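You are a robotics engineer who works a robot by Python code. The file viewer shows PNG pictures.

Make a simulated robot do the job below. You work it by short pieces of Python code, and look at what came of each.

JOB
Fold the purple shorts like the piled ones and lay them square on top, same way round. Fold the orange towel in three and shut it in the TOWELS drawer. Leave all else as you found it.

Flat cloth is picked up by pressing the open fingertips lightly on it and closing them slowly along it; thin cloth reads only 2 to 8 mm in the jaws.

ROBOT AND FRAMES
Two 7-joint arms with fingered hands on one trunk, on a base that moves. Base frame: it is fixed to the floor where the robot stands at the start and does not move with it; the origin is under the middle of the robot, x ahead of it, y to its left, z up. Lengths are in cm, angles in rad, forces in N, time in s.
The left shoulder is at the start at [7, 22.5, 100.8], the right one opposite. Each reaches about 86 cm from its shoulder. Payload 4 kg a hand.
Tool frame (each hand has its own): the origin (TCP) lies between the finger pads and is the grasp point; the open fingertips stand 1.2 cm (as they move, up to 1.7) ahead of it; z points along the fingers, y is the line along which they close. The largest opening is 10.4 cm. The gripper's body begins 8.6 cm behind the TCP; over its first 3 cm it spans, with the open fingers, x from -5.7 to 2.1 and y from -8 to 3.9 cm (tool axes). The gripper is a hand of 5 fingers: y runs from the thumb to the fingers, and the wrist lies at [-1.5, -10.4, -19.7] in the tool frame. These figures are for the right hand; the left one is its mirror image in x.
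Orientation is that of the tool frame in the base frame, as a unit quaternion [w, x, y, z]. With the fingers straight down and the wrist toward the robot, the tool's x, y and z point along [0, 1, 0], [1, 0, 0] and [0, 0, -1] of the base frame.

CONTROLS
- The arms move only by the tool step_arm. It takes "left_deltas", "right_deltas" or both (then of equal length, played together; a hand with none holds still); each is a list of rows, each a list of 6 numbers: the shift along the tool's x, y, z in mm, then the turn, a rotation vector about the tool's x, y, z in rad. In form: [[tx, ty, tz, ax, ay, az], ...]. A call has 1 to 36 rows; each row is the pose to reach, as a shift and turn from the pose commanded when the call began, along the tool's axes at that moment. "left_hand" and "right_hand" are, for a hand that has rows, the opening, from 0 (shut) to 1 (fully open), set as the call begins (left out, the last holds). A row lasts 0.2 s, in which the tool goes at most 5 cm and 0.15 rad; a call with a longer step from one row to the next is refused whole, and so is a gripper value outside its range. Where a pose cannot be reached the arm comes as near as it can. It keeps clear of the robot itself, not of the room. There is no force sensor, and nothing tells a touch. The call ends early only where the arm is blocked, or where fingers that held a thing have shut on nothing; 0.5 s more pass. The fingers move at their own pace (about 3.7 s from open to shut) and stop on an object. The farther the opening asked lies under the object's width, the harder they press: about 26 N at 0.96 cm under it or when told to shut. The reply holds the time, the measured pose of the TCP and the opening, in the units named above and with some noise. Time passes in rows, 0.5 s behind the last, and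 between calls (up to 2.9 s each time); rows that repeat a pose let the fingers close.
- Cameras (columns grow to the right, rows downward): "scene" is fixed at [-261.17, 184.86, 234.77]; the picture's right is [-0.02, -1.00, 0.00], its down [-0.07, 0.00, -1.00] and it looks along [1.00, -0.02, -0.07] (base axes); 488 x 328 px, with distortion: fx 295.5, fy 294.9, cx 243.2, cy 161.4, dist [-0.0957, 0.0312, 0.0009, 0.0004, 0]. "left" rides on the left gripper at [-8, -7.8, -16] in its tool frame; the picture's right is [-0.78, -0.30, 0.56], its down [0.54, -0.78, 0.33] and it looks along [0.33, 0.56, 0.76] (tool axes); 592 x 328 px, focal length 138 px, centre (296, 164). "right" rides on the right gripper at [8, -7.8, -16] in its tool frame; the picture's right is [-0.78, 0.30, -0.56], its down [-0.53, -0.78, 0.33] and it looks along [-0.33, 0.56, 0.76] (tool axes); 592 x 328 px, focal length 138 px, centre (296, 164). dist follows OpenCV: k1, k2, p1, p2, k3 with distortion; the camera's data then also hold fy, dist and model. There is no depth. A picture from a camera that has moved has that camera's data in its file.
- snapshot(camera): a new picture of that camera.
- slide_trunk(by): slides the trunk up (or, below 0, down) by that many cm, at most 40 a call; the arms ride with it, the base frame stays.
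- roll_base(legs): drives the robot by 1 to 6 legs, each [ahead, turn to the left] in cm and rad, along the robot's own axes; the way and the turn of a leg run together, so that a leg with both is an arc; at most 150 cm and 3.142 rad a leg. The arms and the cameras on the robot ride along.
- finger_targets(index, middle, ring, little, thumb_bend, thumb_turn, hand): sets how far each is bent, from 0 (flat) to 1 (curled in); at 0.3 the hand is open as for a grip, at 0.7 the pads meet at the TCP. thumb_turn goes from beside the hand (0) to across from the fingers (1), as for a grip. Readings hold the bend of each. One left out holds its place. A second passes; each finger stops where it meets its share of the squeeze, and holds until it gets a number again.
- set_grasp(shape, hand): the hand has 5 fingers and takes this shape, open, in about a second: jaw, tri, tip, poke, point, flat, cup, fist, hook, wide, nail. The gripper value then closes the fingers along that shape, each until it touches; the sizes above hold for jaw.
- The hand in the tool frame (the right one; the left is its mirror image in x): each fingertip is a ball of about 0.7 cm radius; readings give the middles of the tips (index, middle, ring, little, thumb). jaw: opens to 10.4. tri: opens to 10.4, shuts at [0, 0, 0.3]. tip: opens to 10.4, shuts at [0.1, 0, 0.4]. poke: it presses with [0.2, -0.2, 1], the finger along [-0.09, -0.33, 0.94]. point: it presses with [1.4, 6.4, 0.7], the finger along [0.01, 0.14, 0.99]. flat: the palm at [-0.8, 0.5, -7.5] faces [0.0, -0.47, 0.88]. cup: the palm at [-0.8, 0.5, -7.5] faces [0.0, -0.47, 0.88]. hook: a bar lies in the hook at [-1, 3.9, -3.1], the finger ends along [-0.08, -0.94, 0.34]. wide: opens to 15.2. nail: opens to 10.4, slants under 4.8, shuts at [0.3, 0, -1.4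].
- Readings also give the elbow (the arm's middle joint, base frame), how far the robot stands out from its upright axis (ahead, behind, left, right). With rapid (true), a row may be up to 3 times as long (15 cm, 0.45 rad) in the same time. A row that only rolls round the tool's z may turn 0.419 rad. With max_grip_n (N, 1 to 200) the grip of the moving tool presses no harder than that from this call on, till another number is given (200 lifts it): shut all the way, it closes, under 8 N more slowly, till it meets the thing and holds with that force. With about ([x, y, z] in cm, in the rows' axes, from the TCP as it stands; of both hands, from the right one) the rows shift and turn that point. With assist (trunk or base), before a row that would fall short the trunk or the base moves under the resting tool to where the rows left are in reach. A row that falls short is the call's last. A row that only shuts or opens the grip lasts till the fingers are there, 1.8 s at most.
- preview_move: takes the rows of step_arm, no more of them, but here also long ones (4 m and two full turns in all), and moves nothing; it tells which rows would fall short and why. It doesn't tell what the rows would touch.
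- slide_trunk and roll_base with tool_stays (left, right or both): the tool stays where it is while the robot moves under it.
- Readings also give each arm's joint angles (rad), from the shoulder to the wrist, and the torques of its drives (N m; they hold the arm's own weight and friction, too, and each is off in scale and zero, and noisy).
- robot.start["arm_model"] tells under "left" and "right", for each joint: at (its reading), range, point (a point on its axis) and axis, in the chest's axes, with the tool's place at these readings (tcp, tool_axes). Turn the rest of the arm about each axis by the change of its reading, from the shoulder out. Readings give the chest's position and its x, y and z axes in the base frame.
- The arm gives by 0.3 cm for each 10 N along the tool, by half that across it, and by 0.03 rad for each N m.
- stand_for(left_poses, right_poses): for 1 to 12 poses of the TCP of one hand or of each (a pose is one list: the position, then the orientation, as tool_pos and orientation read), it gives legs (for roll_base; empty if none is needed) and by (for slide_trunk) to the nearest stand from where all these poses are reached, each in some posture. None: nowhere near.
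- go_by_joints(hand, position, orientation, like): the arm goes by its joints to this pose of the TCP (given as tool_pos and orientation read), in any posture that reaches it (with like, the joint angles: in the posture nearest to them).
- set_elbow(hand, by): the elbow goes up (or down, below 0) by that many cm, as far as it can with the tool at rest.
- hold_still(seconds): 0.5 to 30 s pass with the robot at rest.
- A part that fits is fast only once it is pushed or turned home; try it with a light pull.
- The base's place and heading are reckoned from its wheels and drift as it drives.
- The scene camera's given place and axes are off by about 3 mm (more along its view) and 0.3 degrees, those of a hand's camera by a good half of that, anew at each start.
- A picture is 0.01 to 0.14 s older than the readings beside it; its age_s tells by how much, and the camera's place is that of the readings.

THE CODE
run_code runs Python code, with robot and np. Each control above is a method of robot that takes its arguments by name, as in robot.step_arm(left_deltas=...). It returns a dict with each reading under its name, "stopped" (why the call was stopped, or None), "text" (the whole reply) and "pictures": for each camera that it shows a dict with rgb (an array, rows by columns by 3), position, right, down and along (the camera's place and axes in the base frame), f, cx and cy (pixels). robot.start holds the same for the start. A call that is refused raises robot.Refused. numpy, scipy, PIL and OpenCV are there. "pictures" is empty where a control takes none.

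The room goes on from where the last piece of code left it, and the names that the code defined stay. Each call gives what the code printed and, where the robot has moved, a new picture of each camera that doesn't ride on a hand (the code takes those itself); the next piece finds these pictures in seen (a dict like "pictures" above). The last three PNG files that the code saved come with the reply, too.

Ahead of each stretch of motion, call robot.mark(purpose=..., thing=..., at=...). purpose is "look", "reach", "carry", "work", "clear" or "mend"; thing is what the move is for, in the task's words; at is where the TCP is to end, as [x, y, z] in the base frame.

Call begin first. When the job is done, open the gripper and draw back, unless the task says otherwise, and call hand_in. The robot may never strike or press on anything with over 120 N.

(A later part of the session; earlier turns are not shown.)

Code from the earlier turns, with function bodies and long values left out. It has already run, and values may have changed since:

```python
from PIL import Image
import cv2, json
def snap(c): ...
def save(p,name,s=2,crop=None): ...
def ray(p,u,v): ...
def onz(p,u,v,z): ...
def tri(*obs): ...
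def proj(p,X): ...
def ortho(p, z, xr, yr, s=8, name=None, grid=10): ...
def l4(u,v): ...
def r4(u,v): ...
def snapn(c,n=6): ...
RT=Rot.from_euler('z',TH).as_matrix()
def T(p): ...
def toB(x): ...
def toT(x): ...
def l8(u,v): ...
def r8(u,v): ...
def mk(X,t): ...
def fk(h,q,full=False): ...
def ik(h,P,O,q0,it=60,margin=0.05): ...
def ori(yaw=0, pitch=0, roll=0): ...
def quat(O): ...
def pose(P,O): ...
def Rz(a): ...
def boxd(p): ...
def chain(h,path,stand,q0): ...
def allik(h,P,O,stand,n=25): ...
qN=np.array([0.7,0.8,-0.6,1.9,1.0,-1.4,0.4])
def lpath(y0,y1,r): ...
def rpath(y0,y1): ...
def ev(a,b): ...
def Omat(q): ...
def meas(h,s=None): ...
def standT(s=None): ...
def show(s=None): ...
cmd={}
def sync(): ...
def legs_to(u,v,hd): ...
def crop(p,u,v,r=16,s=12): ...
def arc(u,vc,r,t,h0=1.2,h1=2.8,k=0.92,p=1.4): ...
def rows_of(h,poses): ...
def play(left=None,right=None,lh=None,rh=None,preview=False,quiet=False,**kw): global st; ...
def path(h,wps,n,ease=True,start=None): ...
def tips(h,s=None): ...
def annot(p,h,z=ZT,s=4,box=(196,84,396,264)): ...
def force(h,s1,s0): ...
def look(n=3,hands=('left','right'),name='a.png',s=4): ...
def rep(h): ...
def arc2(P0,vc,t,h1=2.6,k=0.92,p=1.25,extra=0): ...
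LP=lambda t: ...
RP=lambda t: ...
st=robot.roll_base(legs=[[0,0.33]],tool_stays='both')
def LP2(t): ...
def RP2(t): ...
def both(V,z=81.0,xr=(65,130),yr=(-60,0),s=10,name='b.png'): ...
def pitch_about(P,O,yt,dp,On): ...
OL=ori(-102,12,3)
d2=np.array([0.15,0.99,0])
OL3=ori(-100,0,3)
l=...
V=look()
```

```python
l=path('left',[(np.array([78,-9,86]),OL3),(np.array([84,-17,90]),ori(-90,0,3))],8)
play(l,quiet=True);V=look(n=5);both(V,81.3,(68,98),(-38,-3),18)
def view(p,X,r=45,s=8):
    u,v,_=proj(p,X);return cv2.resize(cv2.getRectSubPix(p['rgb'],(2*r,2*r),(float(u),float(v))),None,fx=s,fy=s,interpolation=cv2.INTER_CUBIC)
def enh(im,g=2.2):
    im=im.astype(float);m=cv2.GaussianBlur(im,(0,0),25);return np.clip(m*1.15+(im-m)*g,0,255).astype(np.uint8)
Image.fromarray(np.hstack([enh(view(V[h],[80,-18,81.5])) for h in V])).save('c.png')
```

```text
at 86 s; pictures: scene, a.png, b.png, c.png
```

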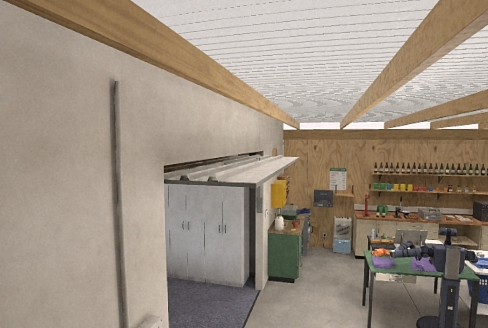

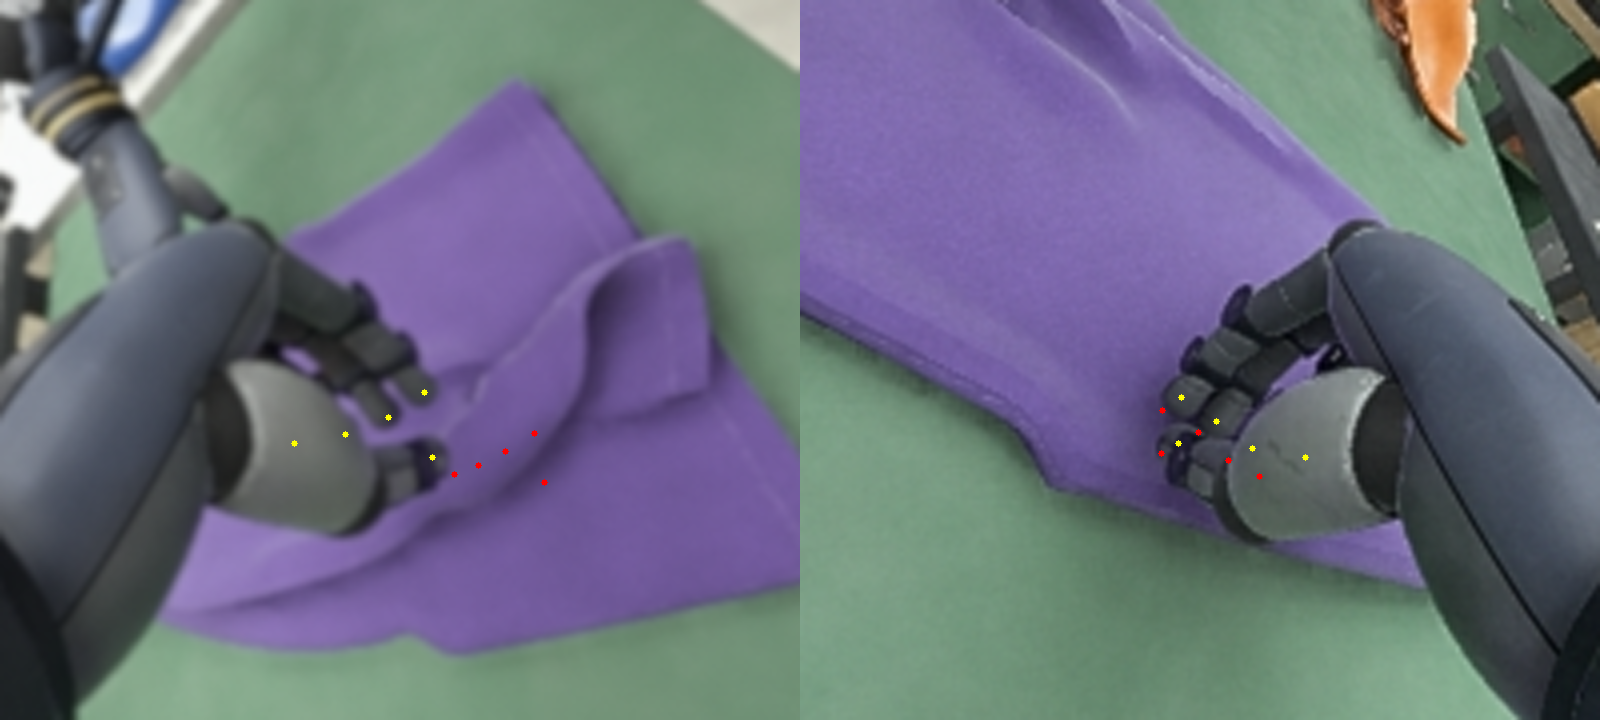

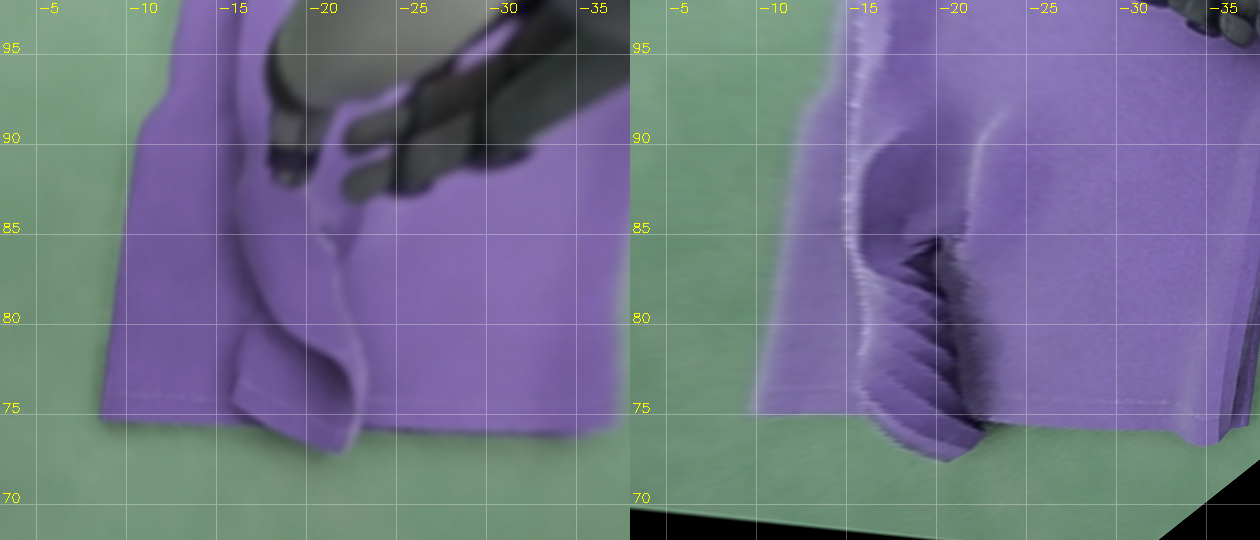

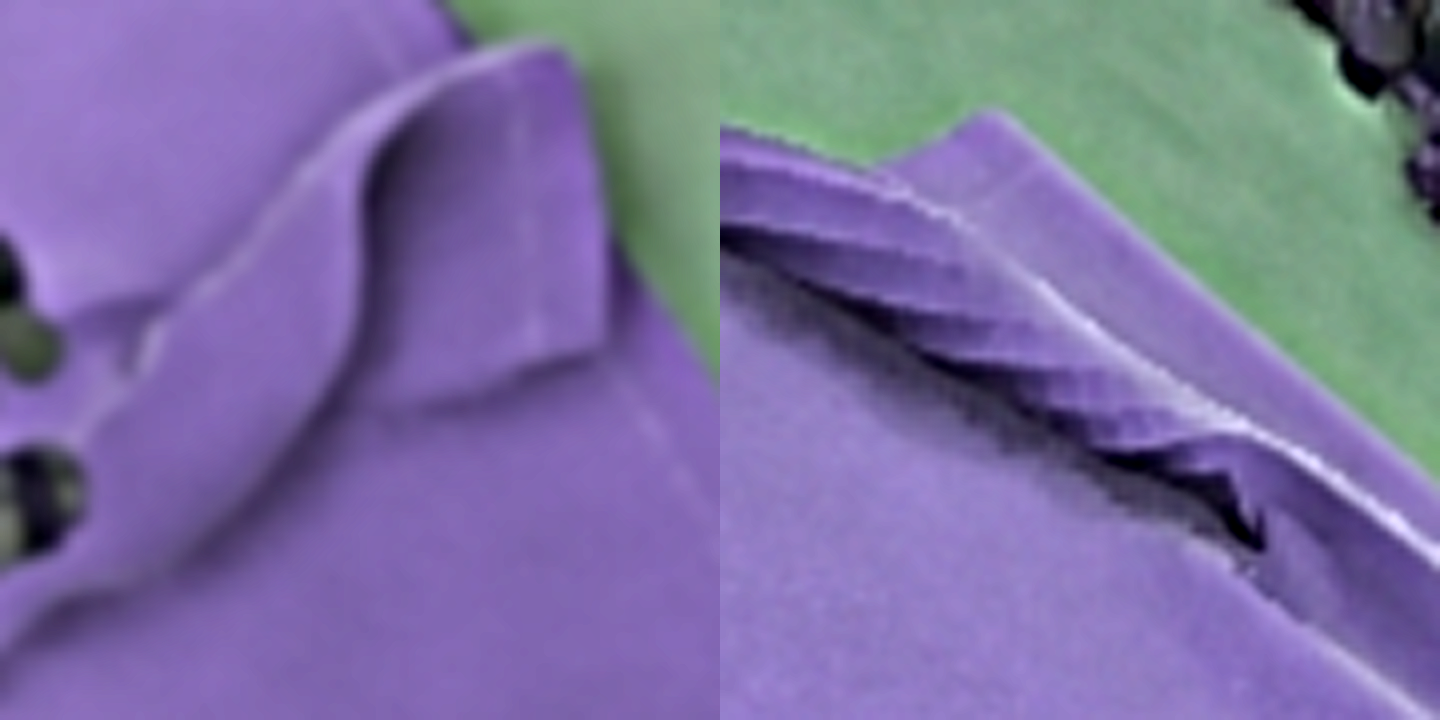

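```python
V={h:T(snapn(h,12)) for h in ('left','right')}
Image.fromarray(np.hstack([enh(view(V[h],[76,-19,82],28,13),2.5) for h in V])).save('c.png')
print([proj(V[h],[76,-19,82]) for h in V],[V[h]['position'] for h in V])
```

```text
[array([358.58, 164.52,  23.31]), array([197.6 ,  38.19,  21.69])] [array([ 75.21,  -9.25, 105.65]), array([ 87.46, -46.44,  96.68])]
at 86 s; pictures: c.png
```

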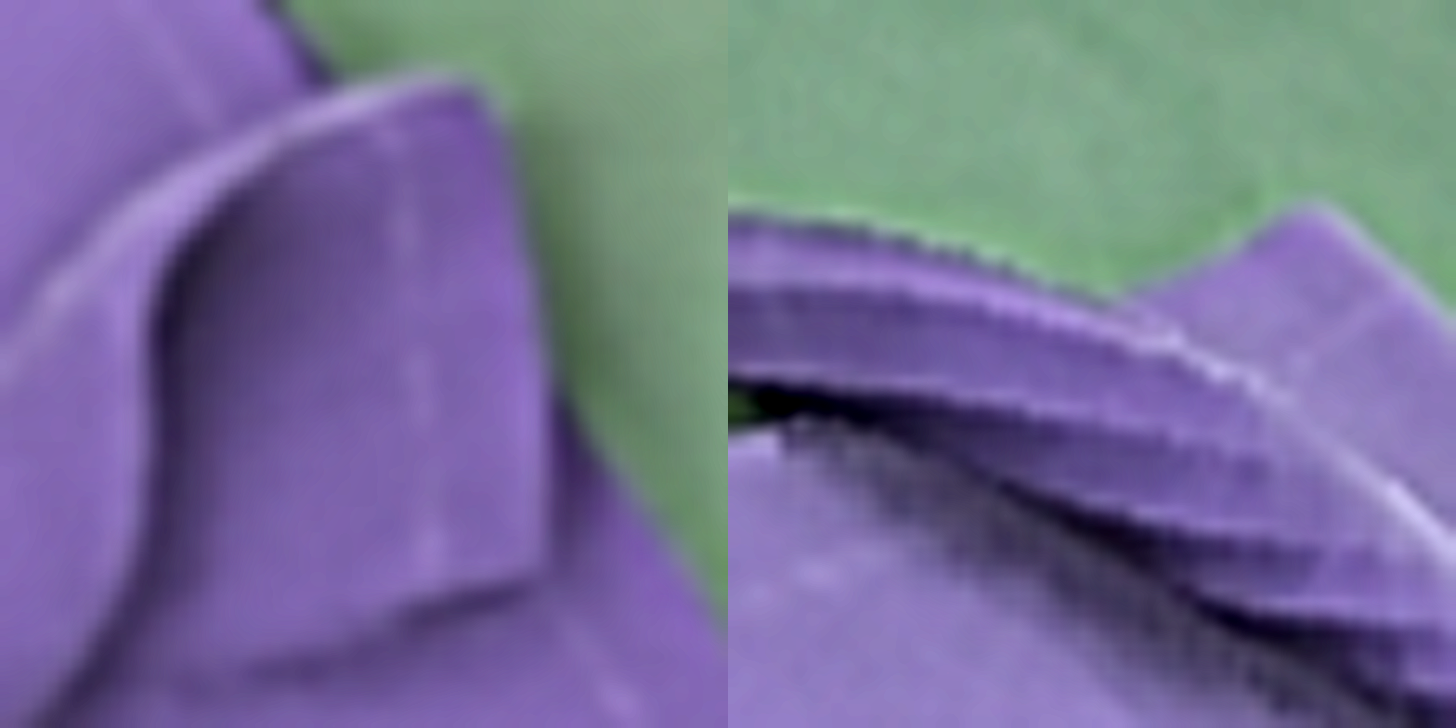

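```python
OL=ori(-92,10,3);OR=ori(85,8,2)
PL=np.array([80.3,-20.2,82.0]);PR=np.array([82,-33.3,81.5])
robot.mark(purpose="mend",thing="purple shorts",at=list(toB([80.3,-11,81.8])))
r=path('right',[(cmd['right'][0]+[0,0,3],OR),(PR+[0,0,3],OR)],10);l=path('left',[(PL+[0,0,4],OL)],10)
pv=play(l,r,preview=True)
play(l,r,quiet=True);s_free=st
play(path('left',[(PL,OL)],5),path('right',[(PR,OR)],5),quiet=True);rep('left');rep('right')
play(path('left',[(PL+[0,7,-0.1],OL)],9,False),quiet=True);rep('left');V=look();both(V,81.3,(68,98),(-38,-3),18)
```

```text
every row is in reach
left fingertips at the last pose, as now bent (base frame): [[69.8, -43.9, 85.8], [71.4, -44.5, 85.9], [73.0, -45.0, 86.4], [74.4, -45.4, 87.7], [71.1, -42.0, 85.4]]
right fingertips at the last pose, as now bent (base frame): [[68.2, -54.9, 84.4], [69.8, -55.6, 84.3], [71.1, -56.6, 84.5], [72.6, -57.1, 85.6], [68.1, -56.6, 84.2]]
left w 0.94 err [-0.06  0.01  0.13] F [0.39 1.44 0.94] tips [[79.6, -21.39, 81.92], [81.31, -21.31, 81.93], [82.98, -21.34, 82.51], [80.28, -19.03, 81.58]]
right w 1.12 err [-0.03 -0.    0.18] F [ 0.76 -0.86  4.14] tips [[81.49, -32.12, 81.53], [83.18, -32.35, 81.47], [84.77, -32.3, 81.74], [81.77, -34.41, 81.35]]
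left w 0.8 err [-0.03  0.01  0.01] F [ 2.66 -5.44 -3.02] tips [[79.66, -14.31, 81.66], [81.35, -14.31, 81.71], [83.02, -14.34, 82.29], [80.4, -12.02, 81.36]]
at 92 s; pictures: scene, a.png, b.png
```

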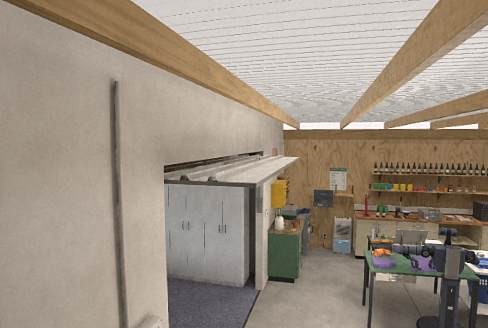

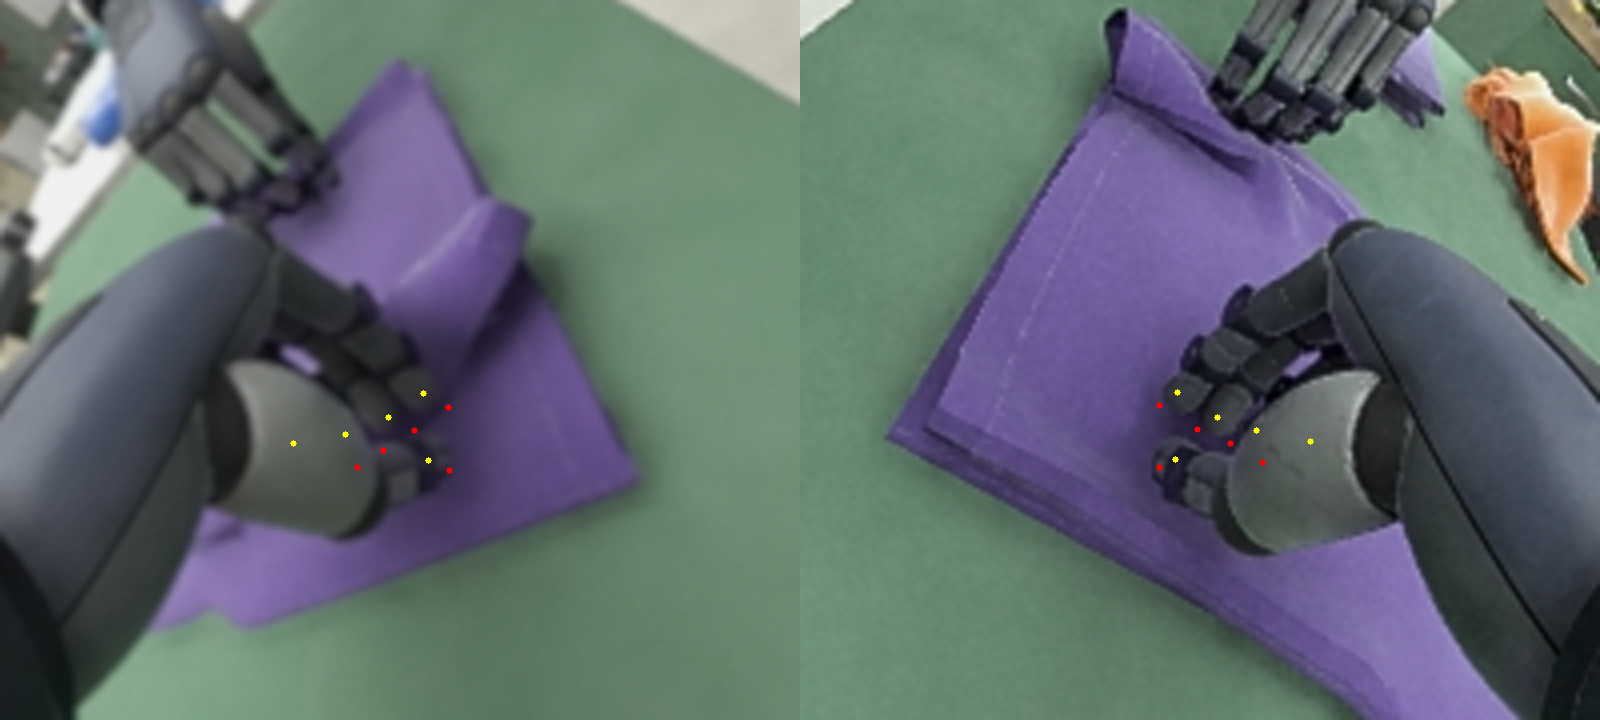

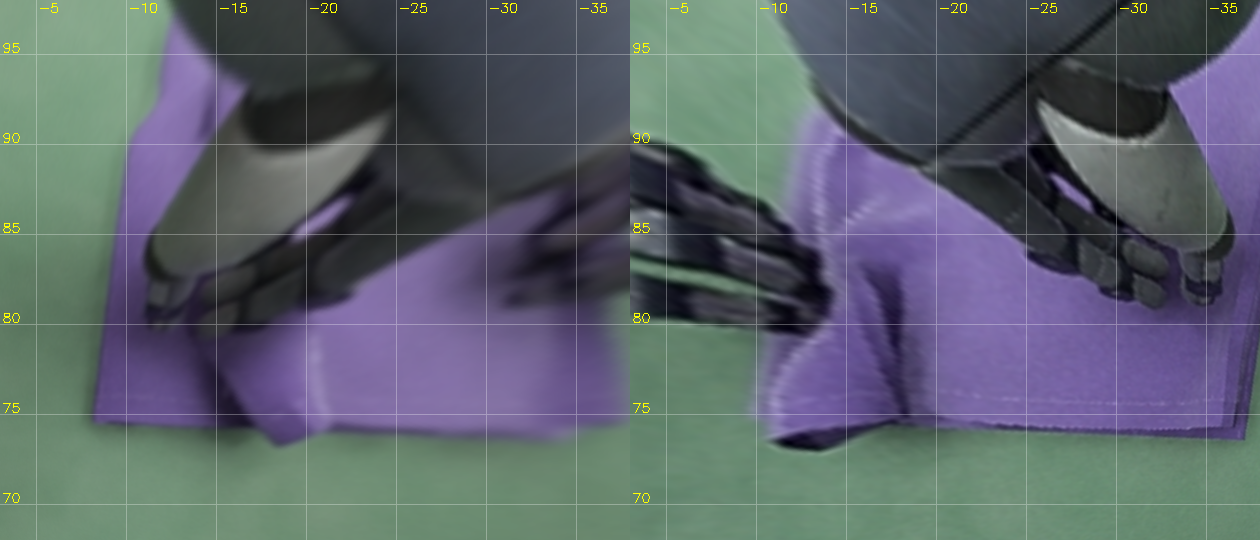

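```python
OL=ori(-92,0,3)
l=path('left',[(np.array([81.5,-13.5,85.5]),ori(-92,5,3)),(np.array([81.5,-19.5,86.5]),OL),(np.array([77.5,-23,84.5]),OL),(np.array([76.2,-23,81.9]),OL)],14)
l+=path('left',[(np.array([76.2,-15,81.8]),OL),(np.array([76.4,-9,81.65]),OL)],16,False,start=l[-1])
pv=play(l,preview=True)
play(l,quiet=True);rep('left');V=look();both(V,81.3,(68,98),(-38,-3),18)
```

```text
every row is in reach
left fingertips at the last pose, as now bent (base frame): [[69.4, -32.0, 81.3], [71.0, -32.6, 81.3], [72.5, -33.2, 81.8], [73.9, -33.8, 83.1], [70.7, -30.0, 81.4]]
left w 0.88 err [ 0.02 -0.06  0.15] F [ 2.74 -7.73  2.38] tips [[75.8, -10.12, 81.36], [77.5, -10.4, 81.26], [79.11, -10.5, 81.79], [76.56, -7.82, 81.46]]
at 99 s; pictures: scene, a.png, b.png
```

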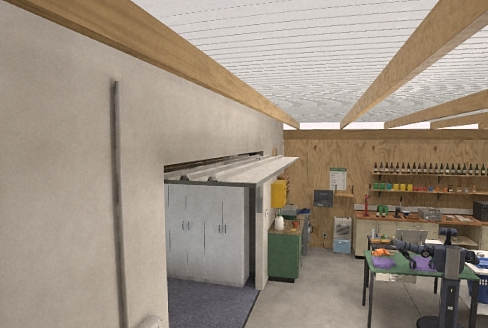

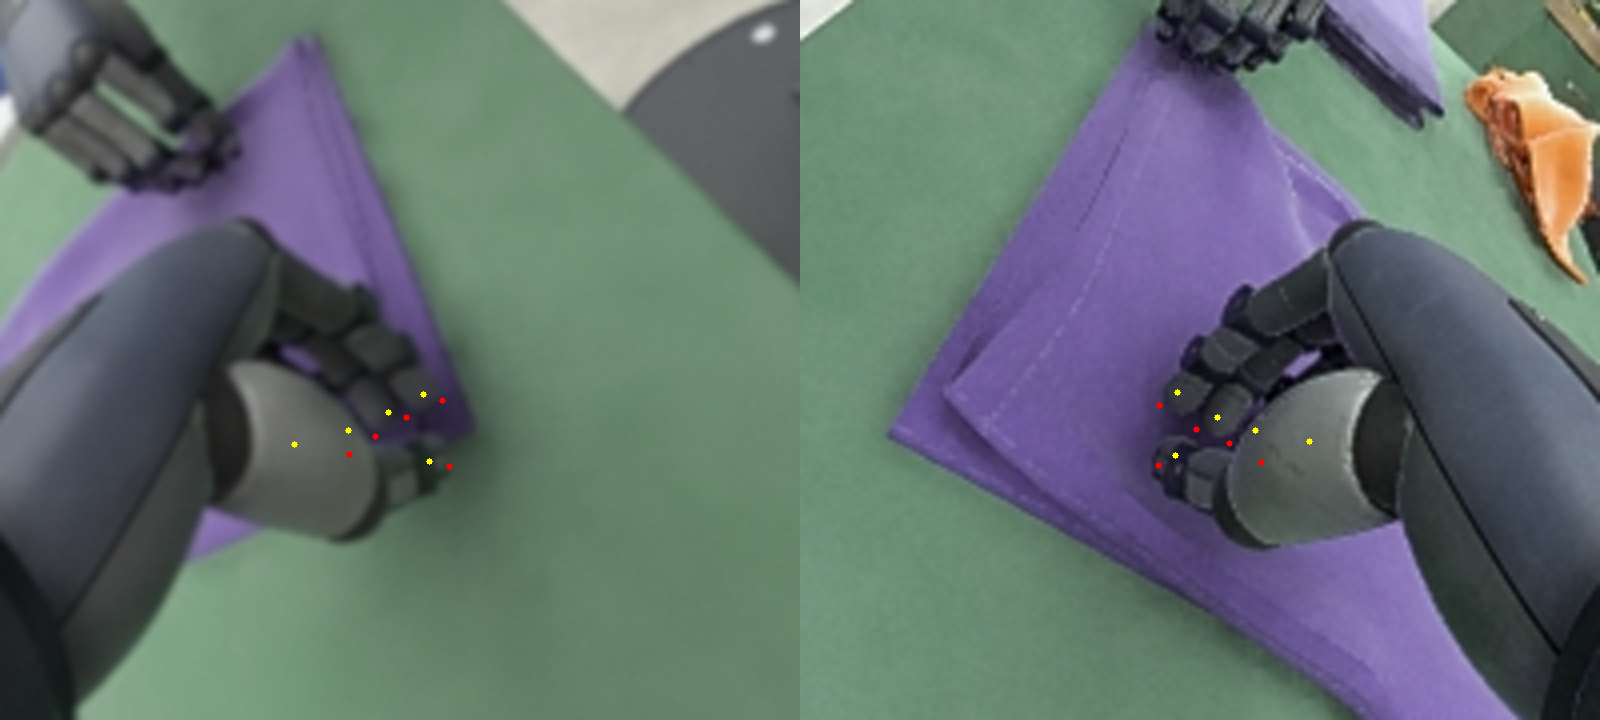

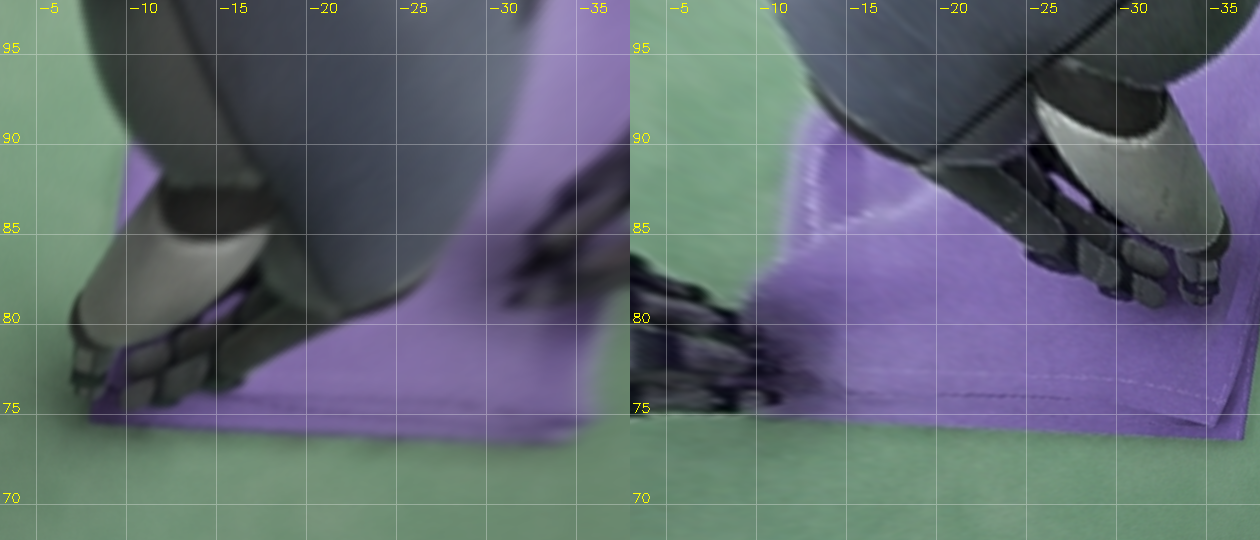

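```python
robot.mark(purpose="clear",thing="purple shorts",at=list(toB([100,-14,98])))
l=path('left',[(cmd['left'][0]+[0,0,4],OL),(np.array([104,-14,97]),ori(-75,0,5))],14)
r=path('right',[(cmd['right'][0]+[0,0,4],OR),(np.array([92,-44,97]),ori(50,0,3))],14)
pv=play(l,r,preview=True)
play(l,r,lh=0.3,rh=0.3);V=look(n=6);
Image.fromarray(np.hstack([enh(ortho(V[h],81.0,(65,130),(-52,2),12,grid=5),1.8) for h in V])).save('b.png')
```

```text
every row is in reach
left fingertips at the last pose, as now bent (base frame): [[94.6, -45.2, 96.6], [96.3, -45.4, 96.8], [97.9, -45.5, 97.2], [99.3, -45.6, 98.6], [95.3, -42.8, 96.8]]
right fingertips at the last pose, as now bent (base frame): [[75.4, -68.1, 96.6], [76.3, -69.5, 96.6], [77.3, -70.8, 96.9], [78.4, -72.1, 98.0], [73.9, -69.8, 96.7]]
t 102.3 stopped None stand [ 45.6 -36.6  -3.9 111.4]
left [103.93 -14.06  97.09] y [ 0.26 -0.97 -0.  ] z [ 0.08  0.02 -1.  ] w 3.11 q [-0.85  2.27  0.66  1.57  2.59 -0.84 -1.13] elb [ 74.   8. 125.]
right [ 91.91 -44.    97.06] y [ 0.64  0.76 -0.  ] z [-0.04  0.03 -1.  ] w 3.04 q [ 1.38  0.69 -1.16  2.05  1.37 -1.27  0.4 ] elb [ 76. -81. 107.]
at 102 s; pictures: scene, a.png, b.png
```

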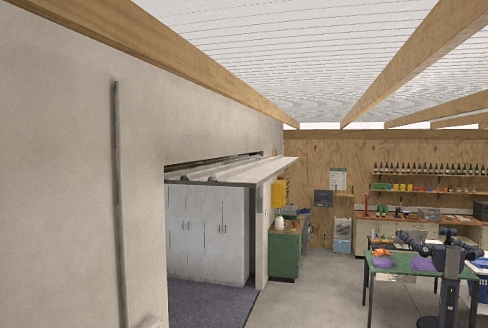

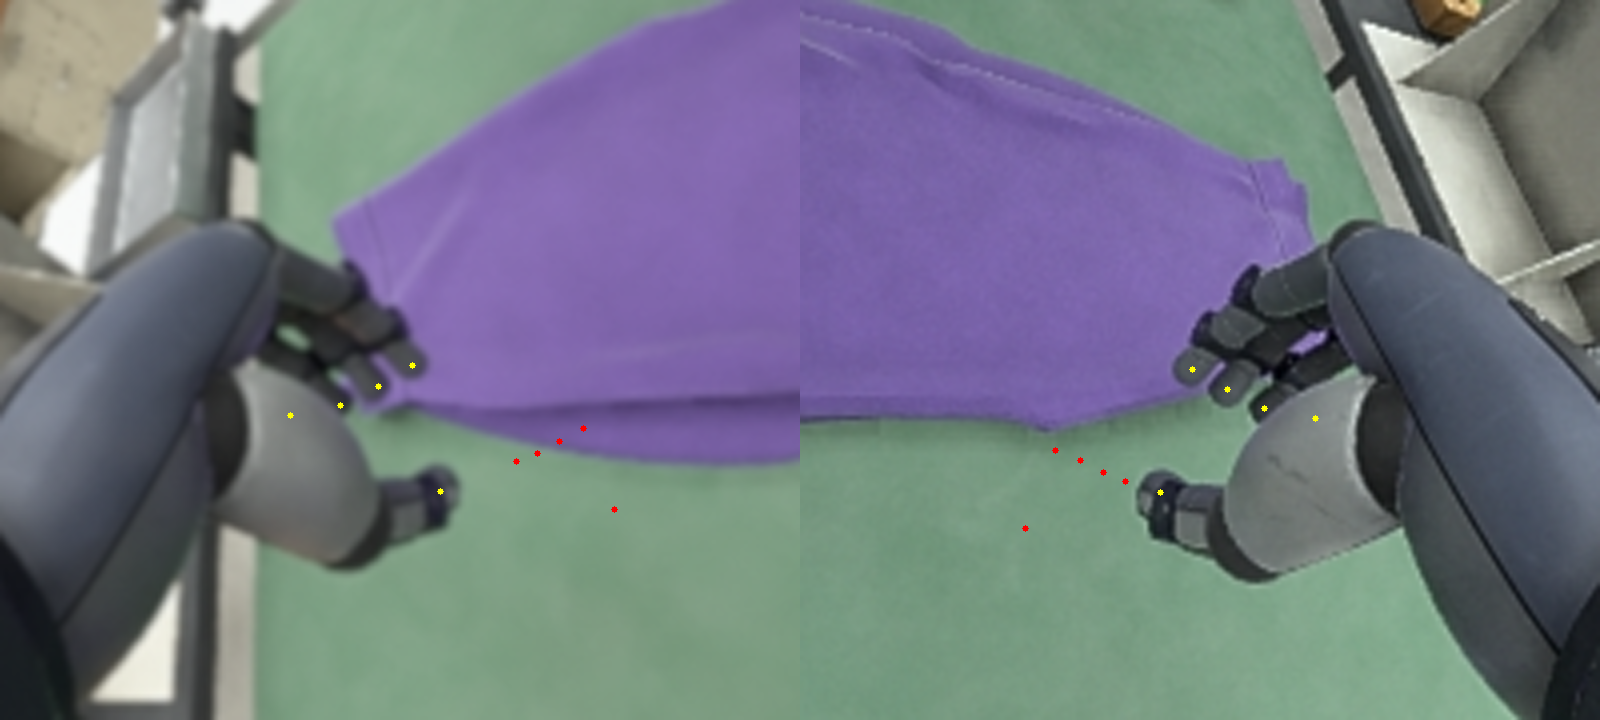

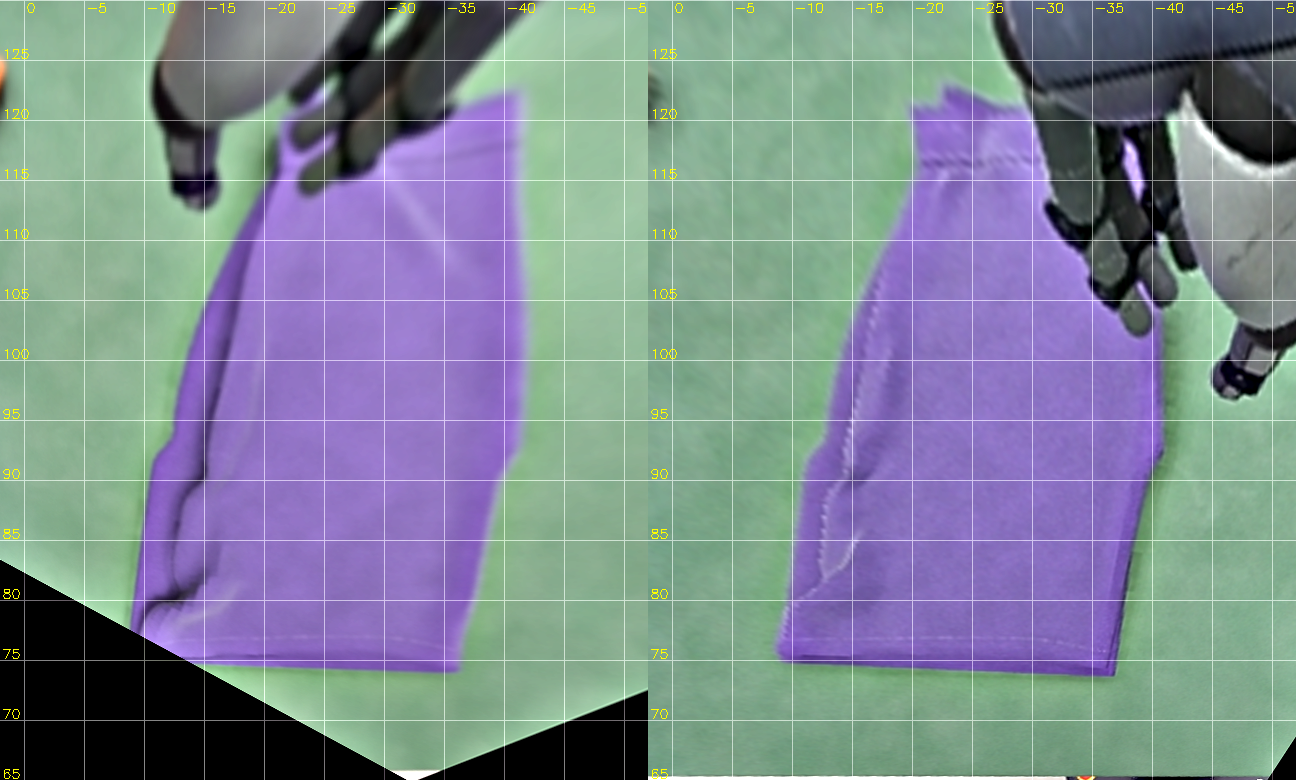

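```python
OW=ori(0,1,-3)
l=path('left',[(np.array([112,-24,94]),ori(-30,0,0)),(np.array([116.3,-30.7,85.5]),OW)],14)
pv=play(l,preview=True)
s0=standT()
o=chain('left',l,s0,st['left_joint angles']);print(o[-1]['q'],o[-1]['elb'])
o=chain('left',[l[-1]],s0,qN);print(o[-1]['q'],o[-1]['elb'])
for u in (45.6,36,30,26):
    print(u,[(round(x['ep'],1),round(x['ch'],1),round(x['reach'])) for x in chain('left',[([96,-30.7,100],ori(0,10)),([86,-30.7,94],ori(0,20)),([76,-30.7,84],ori(0,30))],(u,-36,-4,111.4),qN)])
```

```text
left hand would fall short: row 10, 11, 12, 13, 14 (row 10: joint 1, 2 at its end (1 is at the shoulder); short by 2.2 cm and 0.105 rad; another posture of the arm reaches the last pose; with assist the robot looks for a place from which the rows are in reach)
left fingertips at the last pose, as now bent (base frame): [[104.0, -64.9, 85.2], [104.5, -63.3, 85.2], [105.1, -61.8, 85.5], [105.7, -60.2, 86.6], [99.8, -63.0, 85.2]]
[-1.1   2.52  0.8   1.71  1.1  -0.62  1.49] 122.58661963901555
[ 1.03  0.28 -0.82  1.29  0.46 -1.38  0.74] 95.95739254329183
45.6 [(np.float64(0.0), np.float64(17.0), 33), (np.float64(2.5), np.float64(9.6), 25), (np.float64(4.1), np.float64(0.0), 25)]
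36 [(np.float64(0.0), np.float64(15.1), 41), (np.float64(0.0), np.float64(15.8), 29), (np.float64(0.0), np.float64(4.6), 25)]
30 [(np.float64(0.0), np.float64(14.6), 47), (np.float64(0.0), np.float64(15.7), 35), (np.float64(0.0), np.float64(10.1), 29)]
26 [(np.float64(0.0), np.float64(14.1), 50), (np.float64(0.0), np.float64(15.5), 38), (np.float64(0.0), np.float64(13.3), 31)]
at 102 s; pictures: scene
```

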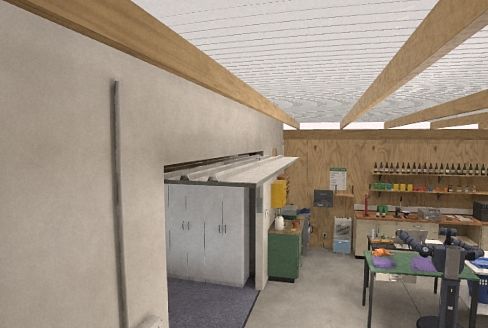

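```python
def jpath(h,q1,stand=None,n=9):
    u,v,hd,zc=stand or standT();Q=Rz(hd);q0=np.array(st[h+'_joint angles'])
    for t in np.linspace(0,1,n):
        P,O,pts,_=fk(h,q0+t*(np.array(q1)-q0),True);print((Q@P+[u,v,zc]).round(),'elb',(Q@pts[3]+[u,v,zc]).round(),'wr',(Q@pts[5]+[u,v,zc]).round(),'z',(Q@O)[:,2])
qt=chain('left',[([116.3,-30.7,92],OW)],s0,qN)[0]['q'];jpath('left',qt)
```

```text
[104. -14.  97.] elb [ 73.   9. 125.] wr [101.  -4. 117.] z [ 0.08  0.02 -1.  ]
[103.   1.  99.] elb [ 66.  14. 123.] wr [ 97.   8. 119.] z [ 0.06  0.11 -0.99]
[99. 12. 96.] elb [ 61.  17. 117.] wr [ 92.  17. 116.] z [-0.02  0.08 -1.  ]
[96. 16. 89.] elb [ 58.  18. 110.] wr [ 89.  21. 110.] z [-0.11 -0.04 -0.99]
[97. 13. 82.] elb [ 60.  17. 102.] wr [ 91.  20. 103.] z [-0.18 -0.16 -0.97]
[101.   5.  77.] elb [65. 13. 96.] wr [96. 13. 98.] z [-0.24 -0.24 -0.94]
[107.  -6.  77.] elb [72.  7. 93.] wr [102.   1.  98.] z [-0.26 -0.24 -0.93]
[113. -18.  82.] elb [79. -1. 94.] wr [106. -13. 103.] z [-0.19 -0.16 -0.97]
[116. -31.  92.] elb [84. -9. 99.] wr [106. -28. 111.] z [ 0.02 -0.05 -1.  ]
at 102 s; pictures: none, as the robot has not moved
```

```python
robot.mark(purpose="reach",thing="purple shorts",at=list(toB([116.3,-30.7,85.5])))
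st=robot.set_elbow(hand='left',by=-20);sync();show()
l=path('left',[(np.array([112,-24,94]),ori(-30,0,0)),(np.array([116.3,-30.7,85.5]),OW)],14)
pv=play(l,preview=True)
```

```text
t 103.7 stopped None stand [ 45.6 -36.6  -3.9 111.3]
left [103.96 -13.98  97.09] y [ 0.26 -0.97 -0.  ] z [ 0.08  0.02 -1.  ] w 3.11 q [-1.15  2.13  1.15  1.56  2.23 -1.   -0.92] elb [ 74.  11. 118.]
right [ 91.94 -44.06  97.  ] y [ 0.64  0.77 -0.  ] z [-0.04  0.03 -1.  ] w 3.04 q [ 1.38  0.69 -1.16  2.05  1.37 -1.27  0.4 ] elb [ 76. -81. 107.]
left hand would fall short: row 10, 11, 12, 13, 14 (row 10: joint 1, 2 at its end (1 is at the shoulder); short by 2.3 cm and 0.105 rad; another posture of the arm reaches the last pose; with assist the robot looks for a place from which the rows are in reach)
left fingertips at the last pose, as now bent (base frame): [[104.1, -65.0, 85.2], [104.6, -63.3, 85.2], [105.2, -61.8, 85.4], [105.8, -60.3, 86.5], [99.9, -63.0, 85.2]]
at 104 s; pictures: scene
```

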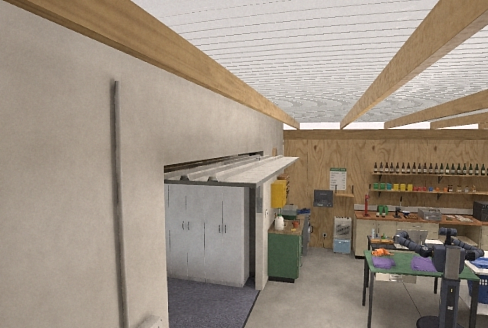

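```python
def gbj(h,P,O,like=None):
    global st
    q=chain(h,[(P,O)],standT(),qN if like is None else like)[0]['q']
    st=robot.go_by_joints(hand=h,position=list(map(float,toB(P))),orientation=list(map(float,quat(RT@O))),like=list(map(float,q)));sync();show()
try: gbj('left',[116.3,-30.7,96],OW)
except robot.Refused as e: print('refused',e)
V=look(n=5);both(V,81.4,(100,128),(-46,-14),20)
```

```text
t 109.0 stopped None stand [ 45.6 -36.6  -3.9 111.3]
left [116.33 -30.67  96.01] y [ 1.   -0.    0.02] z [ 0.02 -0.05 -1.  ] w 3.11 q [ 1.2   0.27 -0.77  1.32  0.55 -1.57  0.71] elb [ 85. -10. 101.]
right [ 91.94 -44.01  97.  ] y [ 0.64  0.77 -0.  ] z [-0.04  0.03 -1.  ] w 3.04 q [ 1.37  0.69 -1.16  2.05  1.37 -1.28  0.4 ] elb [ 76. -81. 107.]
at 109 s; pictures: scene, a.png, b.png
```

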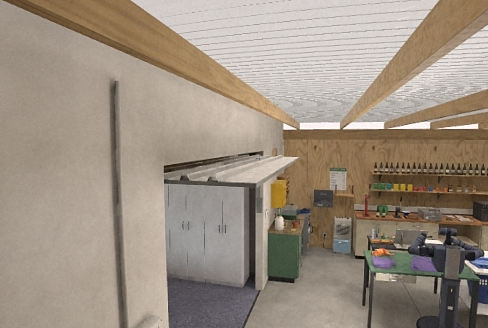

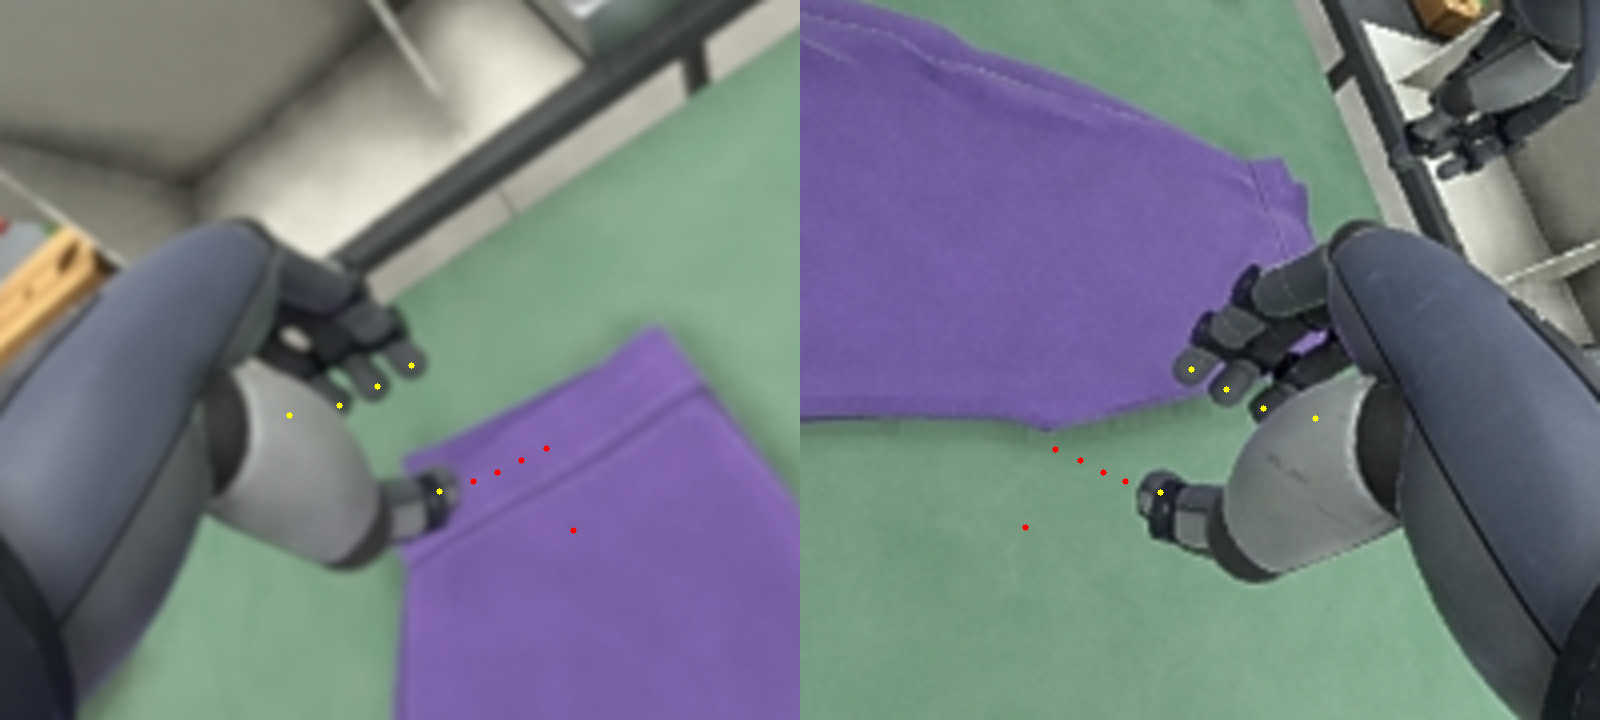

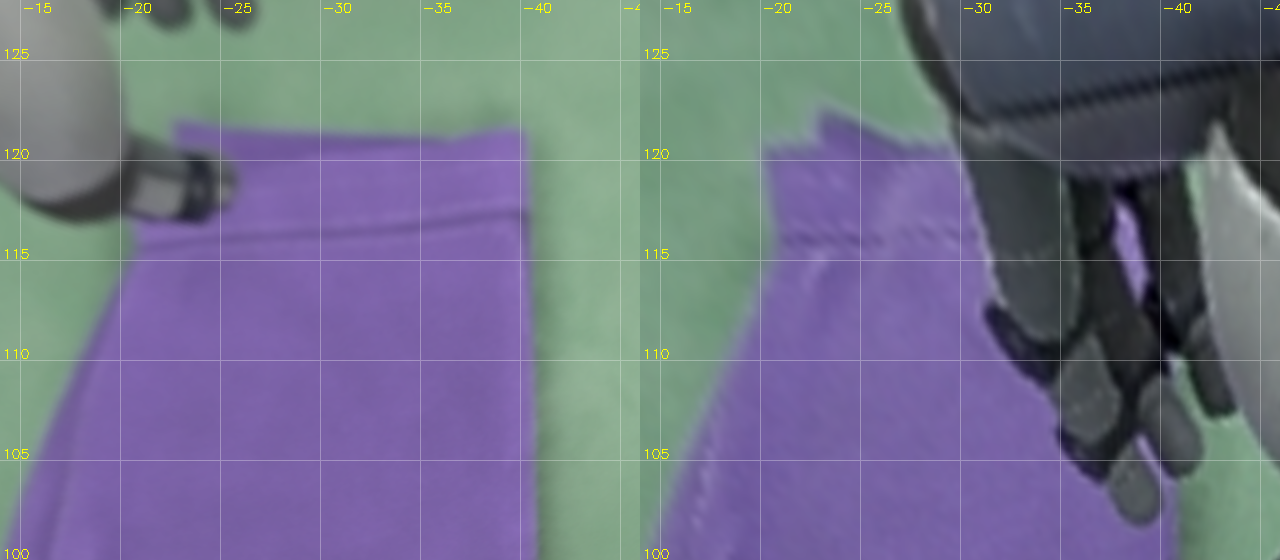

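```python
robot.mark(purpose="reach",thing="purple shorts",at=list(toB([114.8,-30.3,81.5])))
l=path('left',[(np.array([114.8,-30.3,83.5]),OW)],9);r=path('right',[(np.array([100,-57,92]),ori(60,0,3))],9)
play(l,r,lh=0.68,quiet=True);s_free=st
play(path('left',[(np.array([114.8,-30.3,81.5]),OW)],4),quiet=True);rep('left')
play([cmd['left']]*13,lh=0,quiet=True);rep('left');V=look();both(V,81.0,(65,130),(-52,2),12)
```

```text
left w 7.03 err [ 0.01 -0.03  0.13] F [-1.57  1.03  4.57] tips [[118.99, -30.92, 81.28], [118.95, -29.24, 81.26], [119.1, -27.64, 81.64], [110.44, -30.32, 81.31]]
left w 0.0 err [ 0.01 -0.02  0.34] F [-0.08  0.83  4.85] tips [[115.14, -31.0, 81.5], [114.97, -29.61, 81.3], [114.83, -27.51, 81.73], [113.21, -30.48, 81.42]]
at 118 s; pictures: scene, a.png, b.png
```

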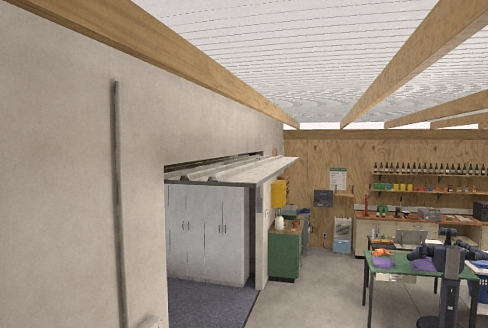

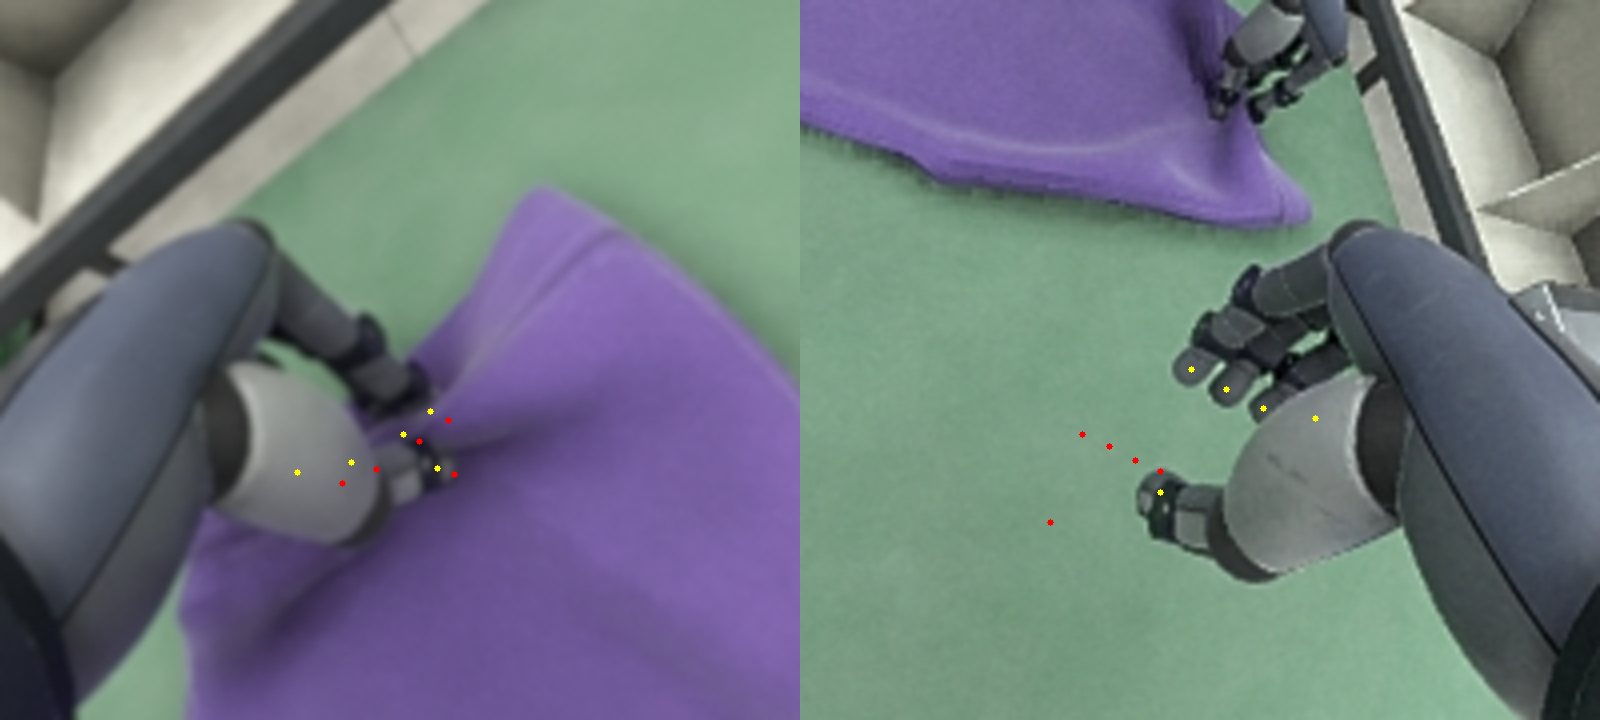

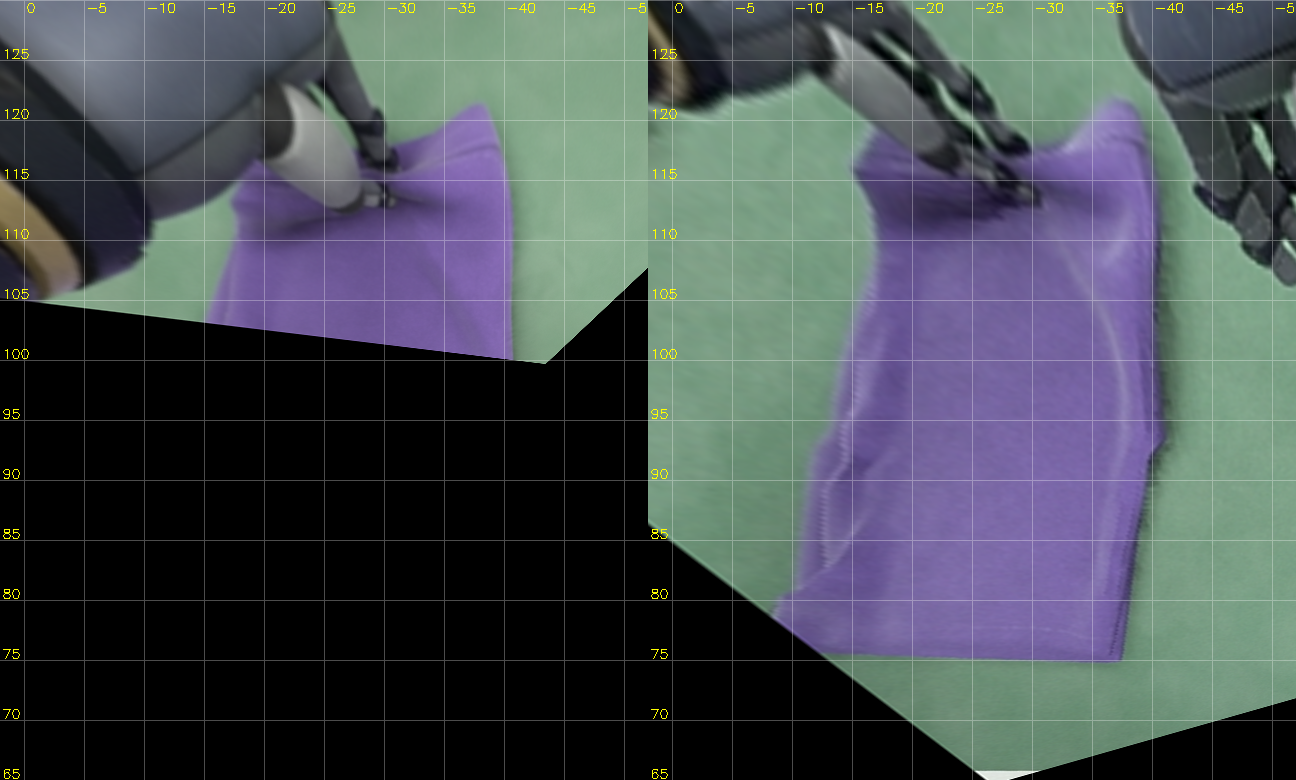

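```python
robot.mark(purpose="work",thing="purple shorts",at=list(toB([110,-30.3,88])))
play(path('left',[(np.array([113.8,-30.3,84]),OW),(np.array([110.5,-30.3,88.5]),OW)],7));print(st['left_fingertips']);V=look()
Image.fromarray(enh(view(V['right'],[110,-30,85],50,9),1.8)).save('c.png')
```

```text
t 120.1 stopped None stand [ 45.6 -36.6  -3.9 111.3]
left [110.46 -30.33  88.48] y [ 1.   -0.    0.02] z [ 0.02 -0.05 -1.  ] w 0.0 q [ 0.97  0.36 -0.79  1.61  0.47 -1.58  0.83] elb [82. -6. 95.]
right [100.03 -56.97  91.99] y [0.51 0.86 0.01] z [-0.04  0.03 -1.  ] w 3.04 q [ 1.25  0.85 -1.1   1.66  1.65 -1.21 -0.37] elb [ 72. -85. 105.]
[[-0.66, 0.33, 0.38], [0.9, 0.2, 0.56], [2.81, 0.01, -0.03], [4.4, 0.21, -1.16], [-0.12, -1.5, 0.35]]
at 120 s; pictures: scene, a.png, c.png
```

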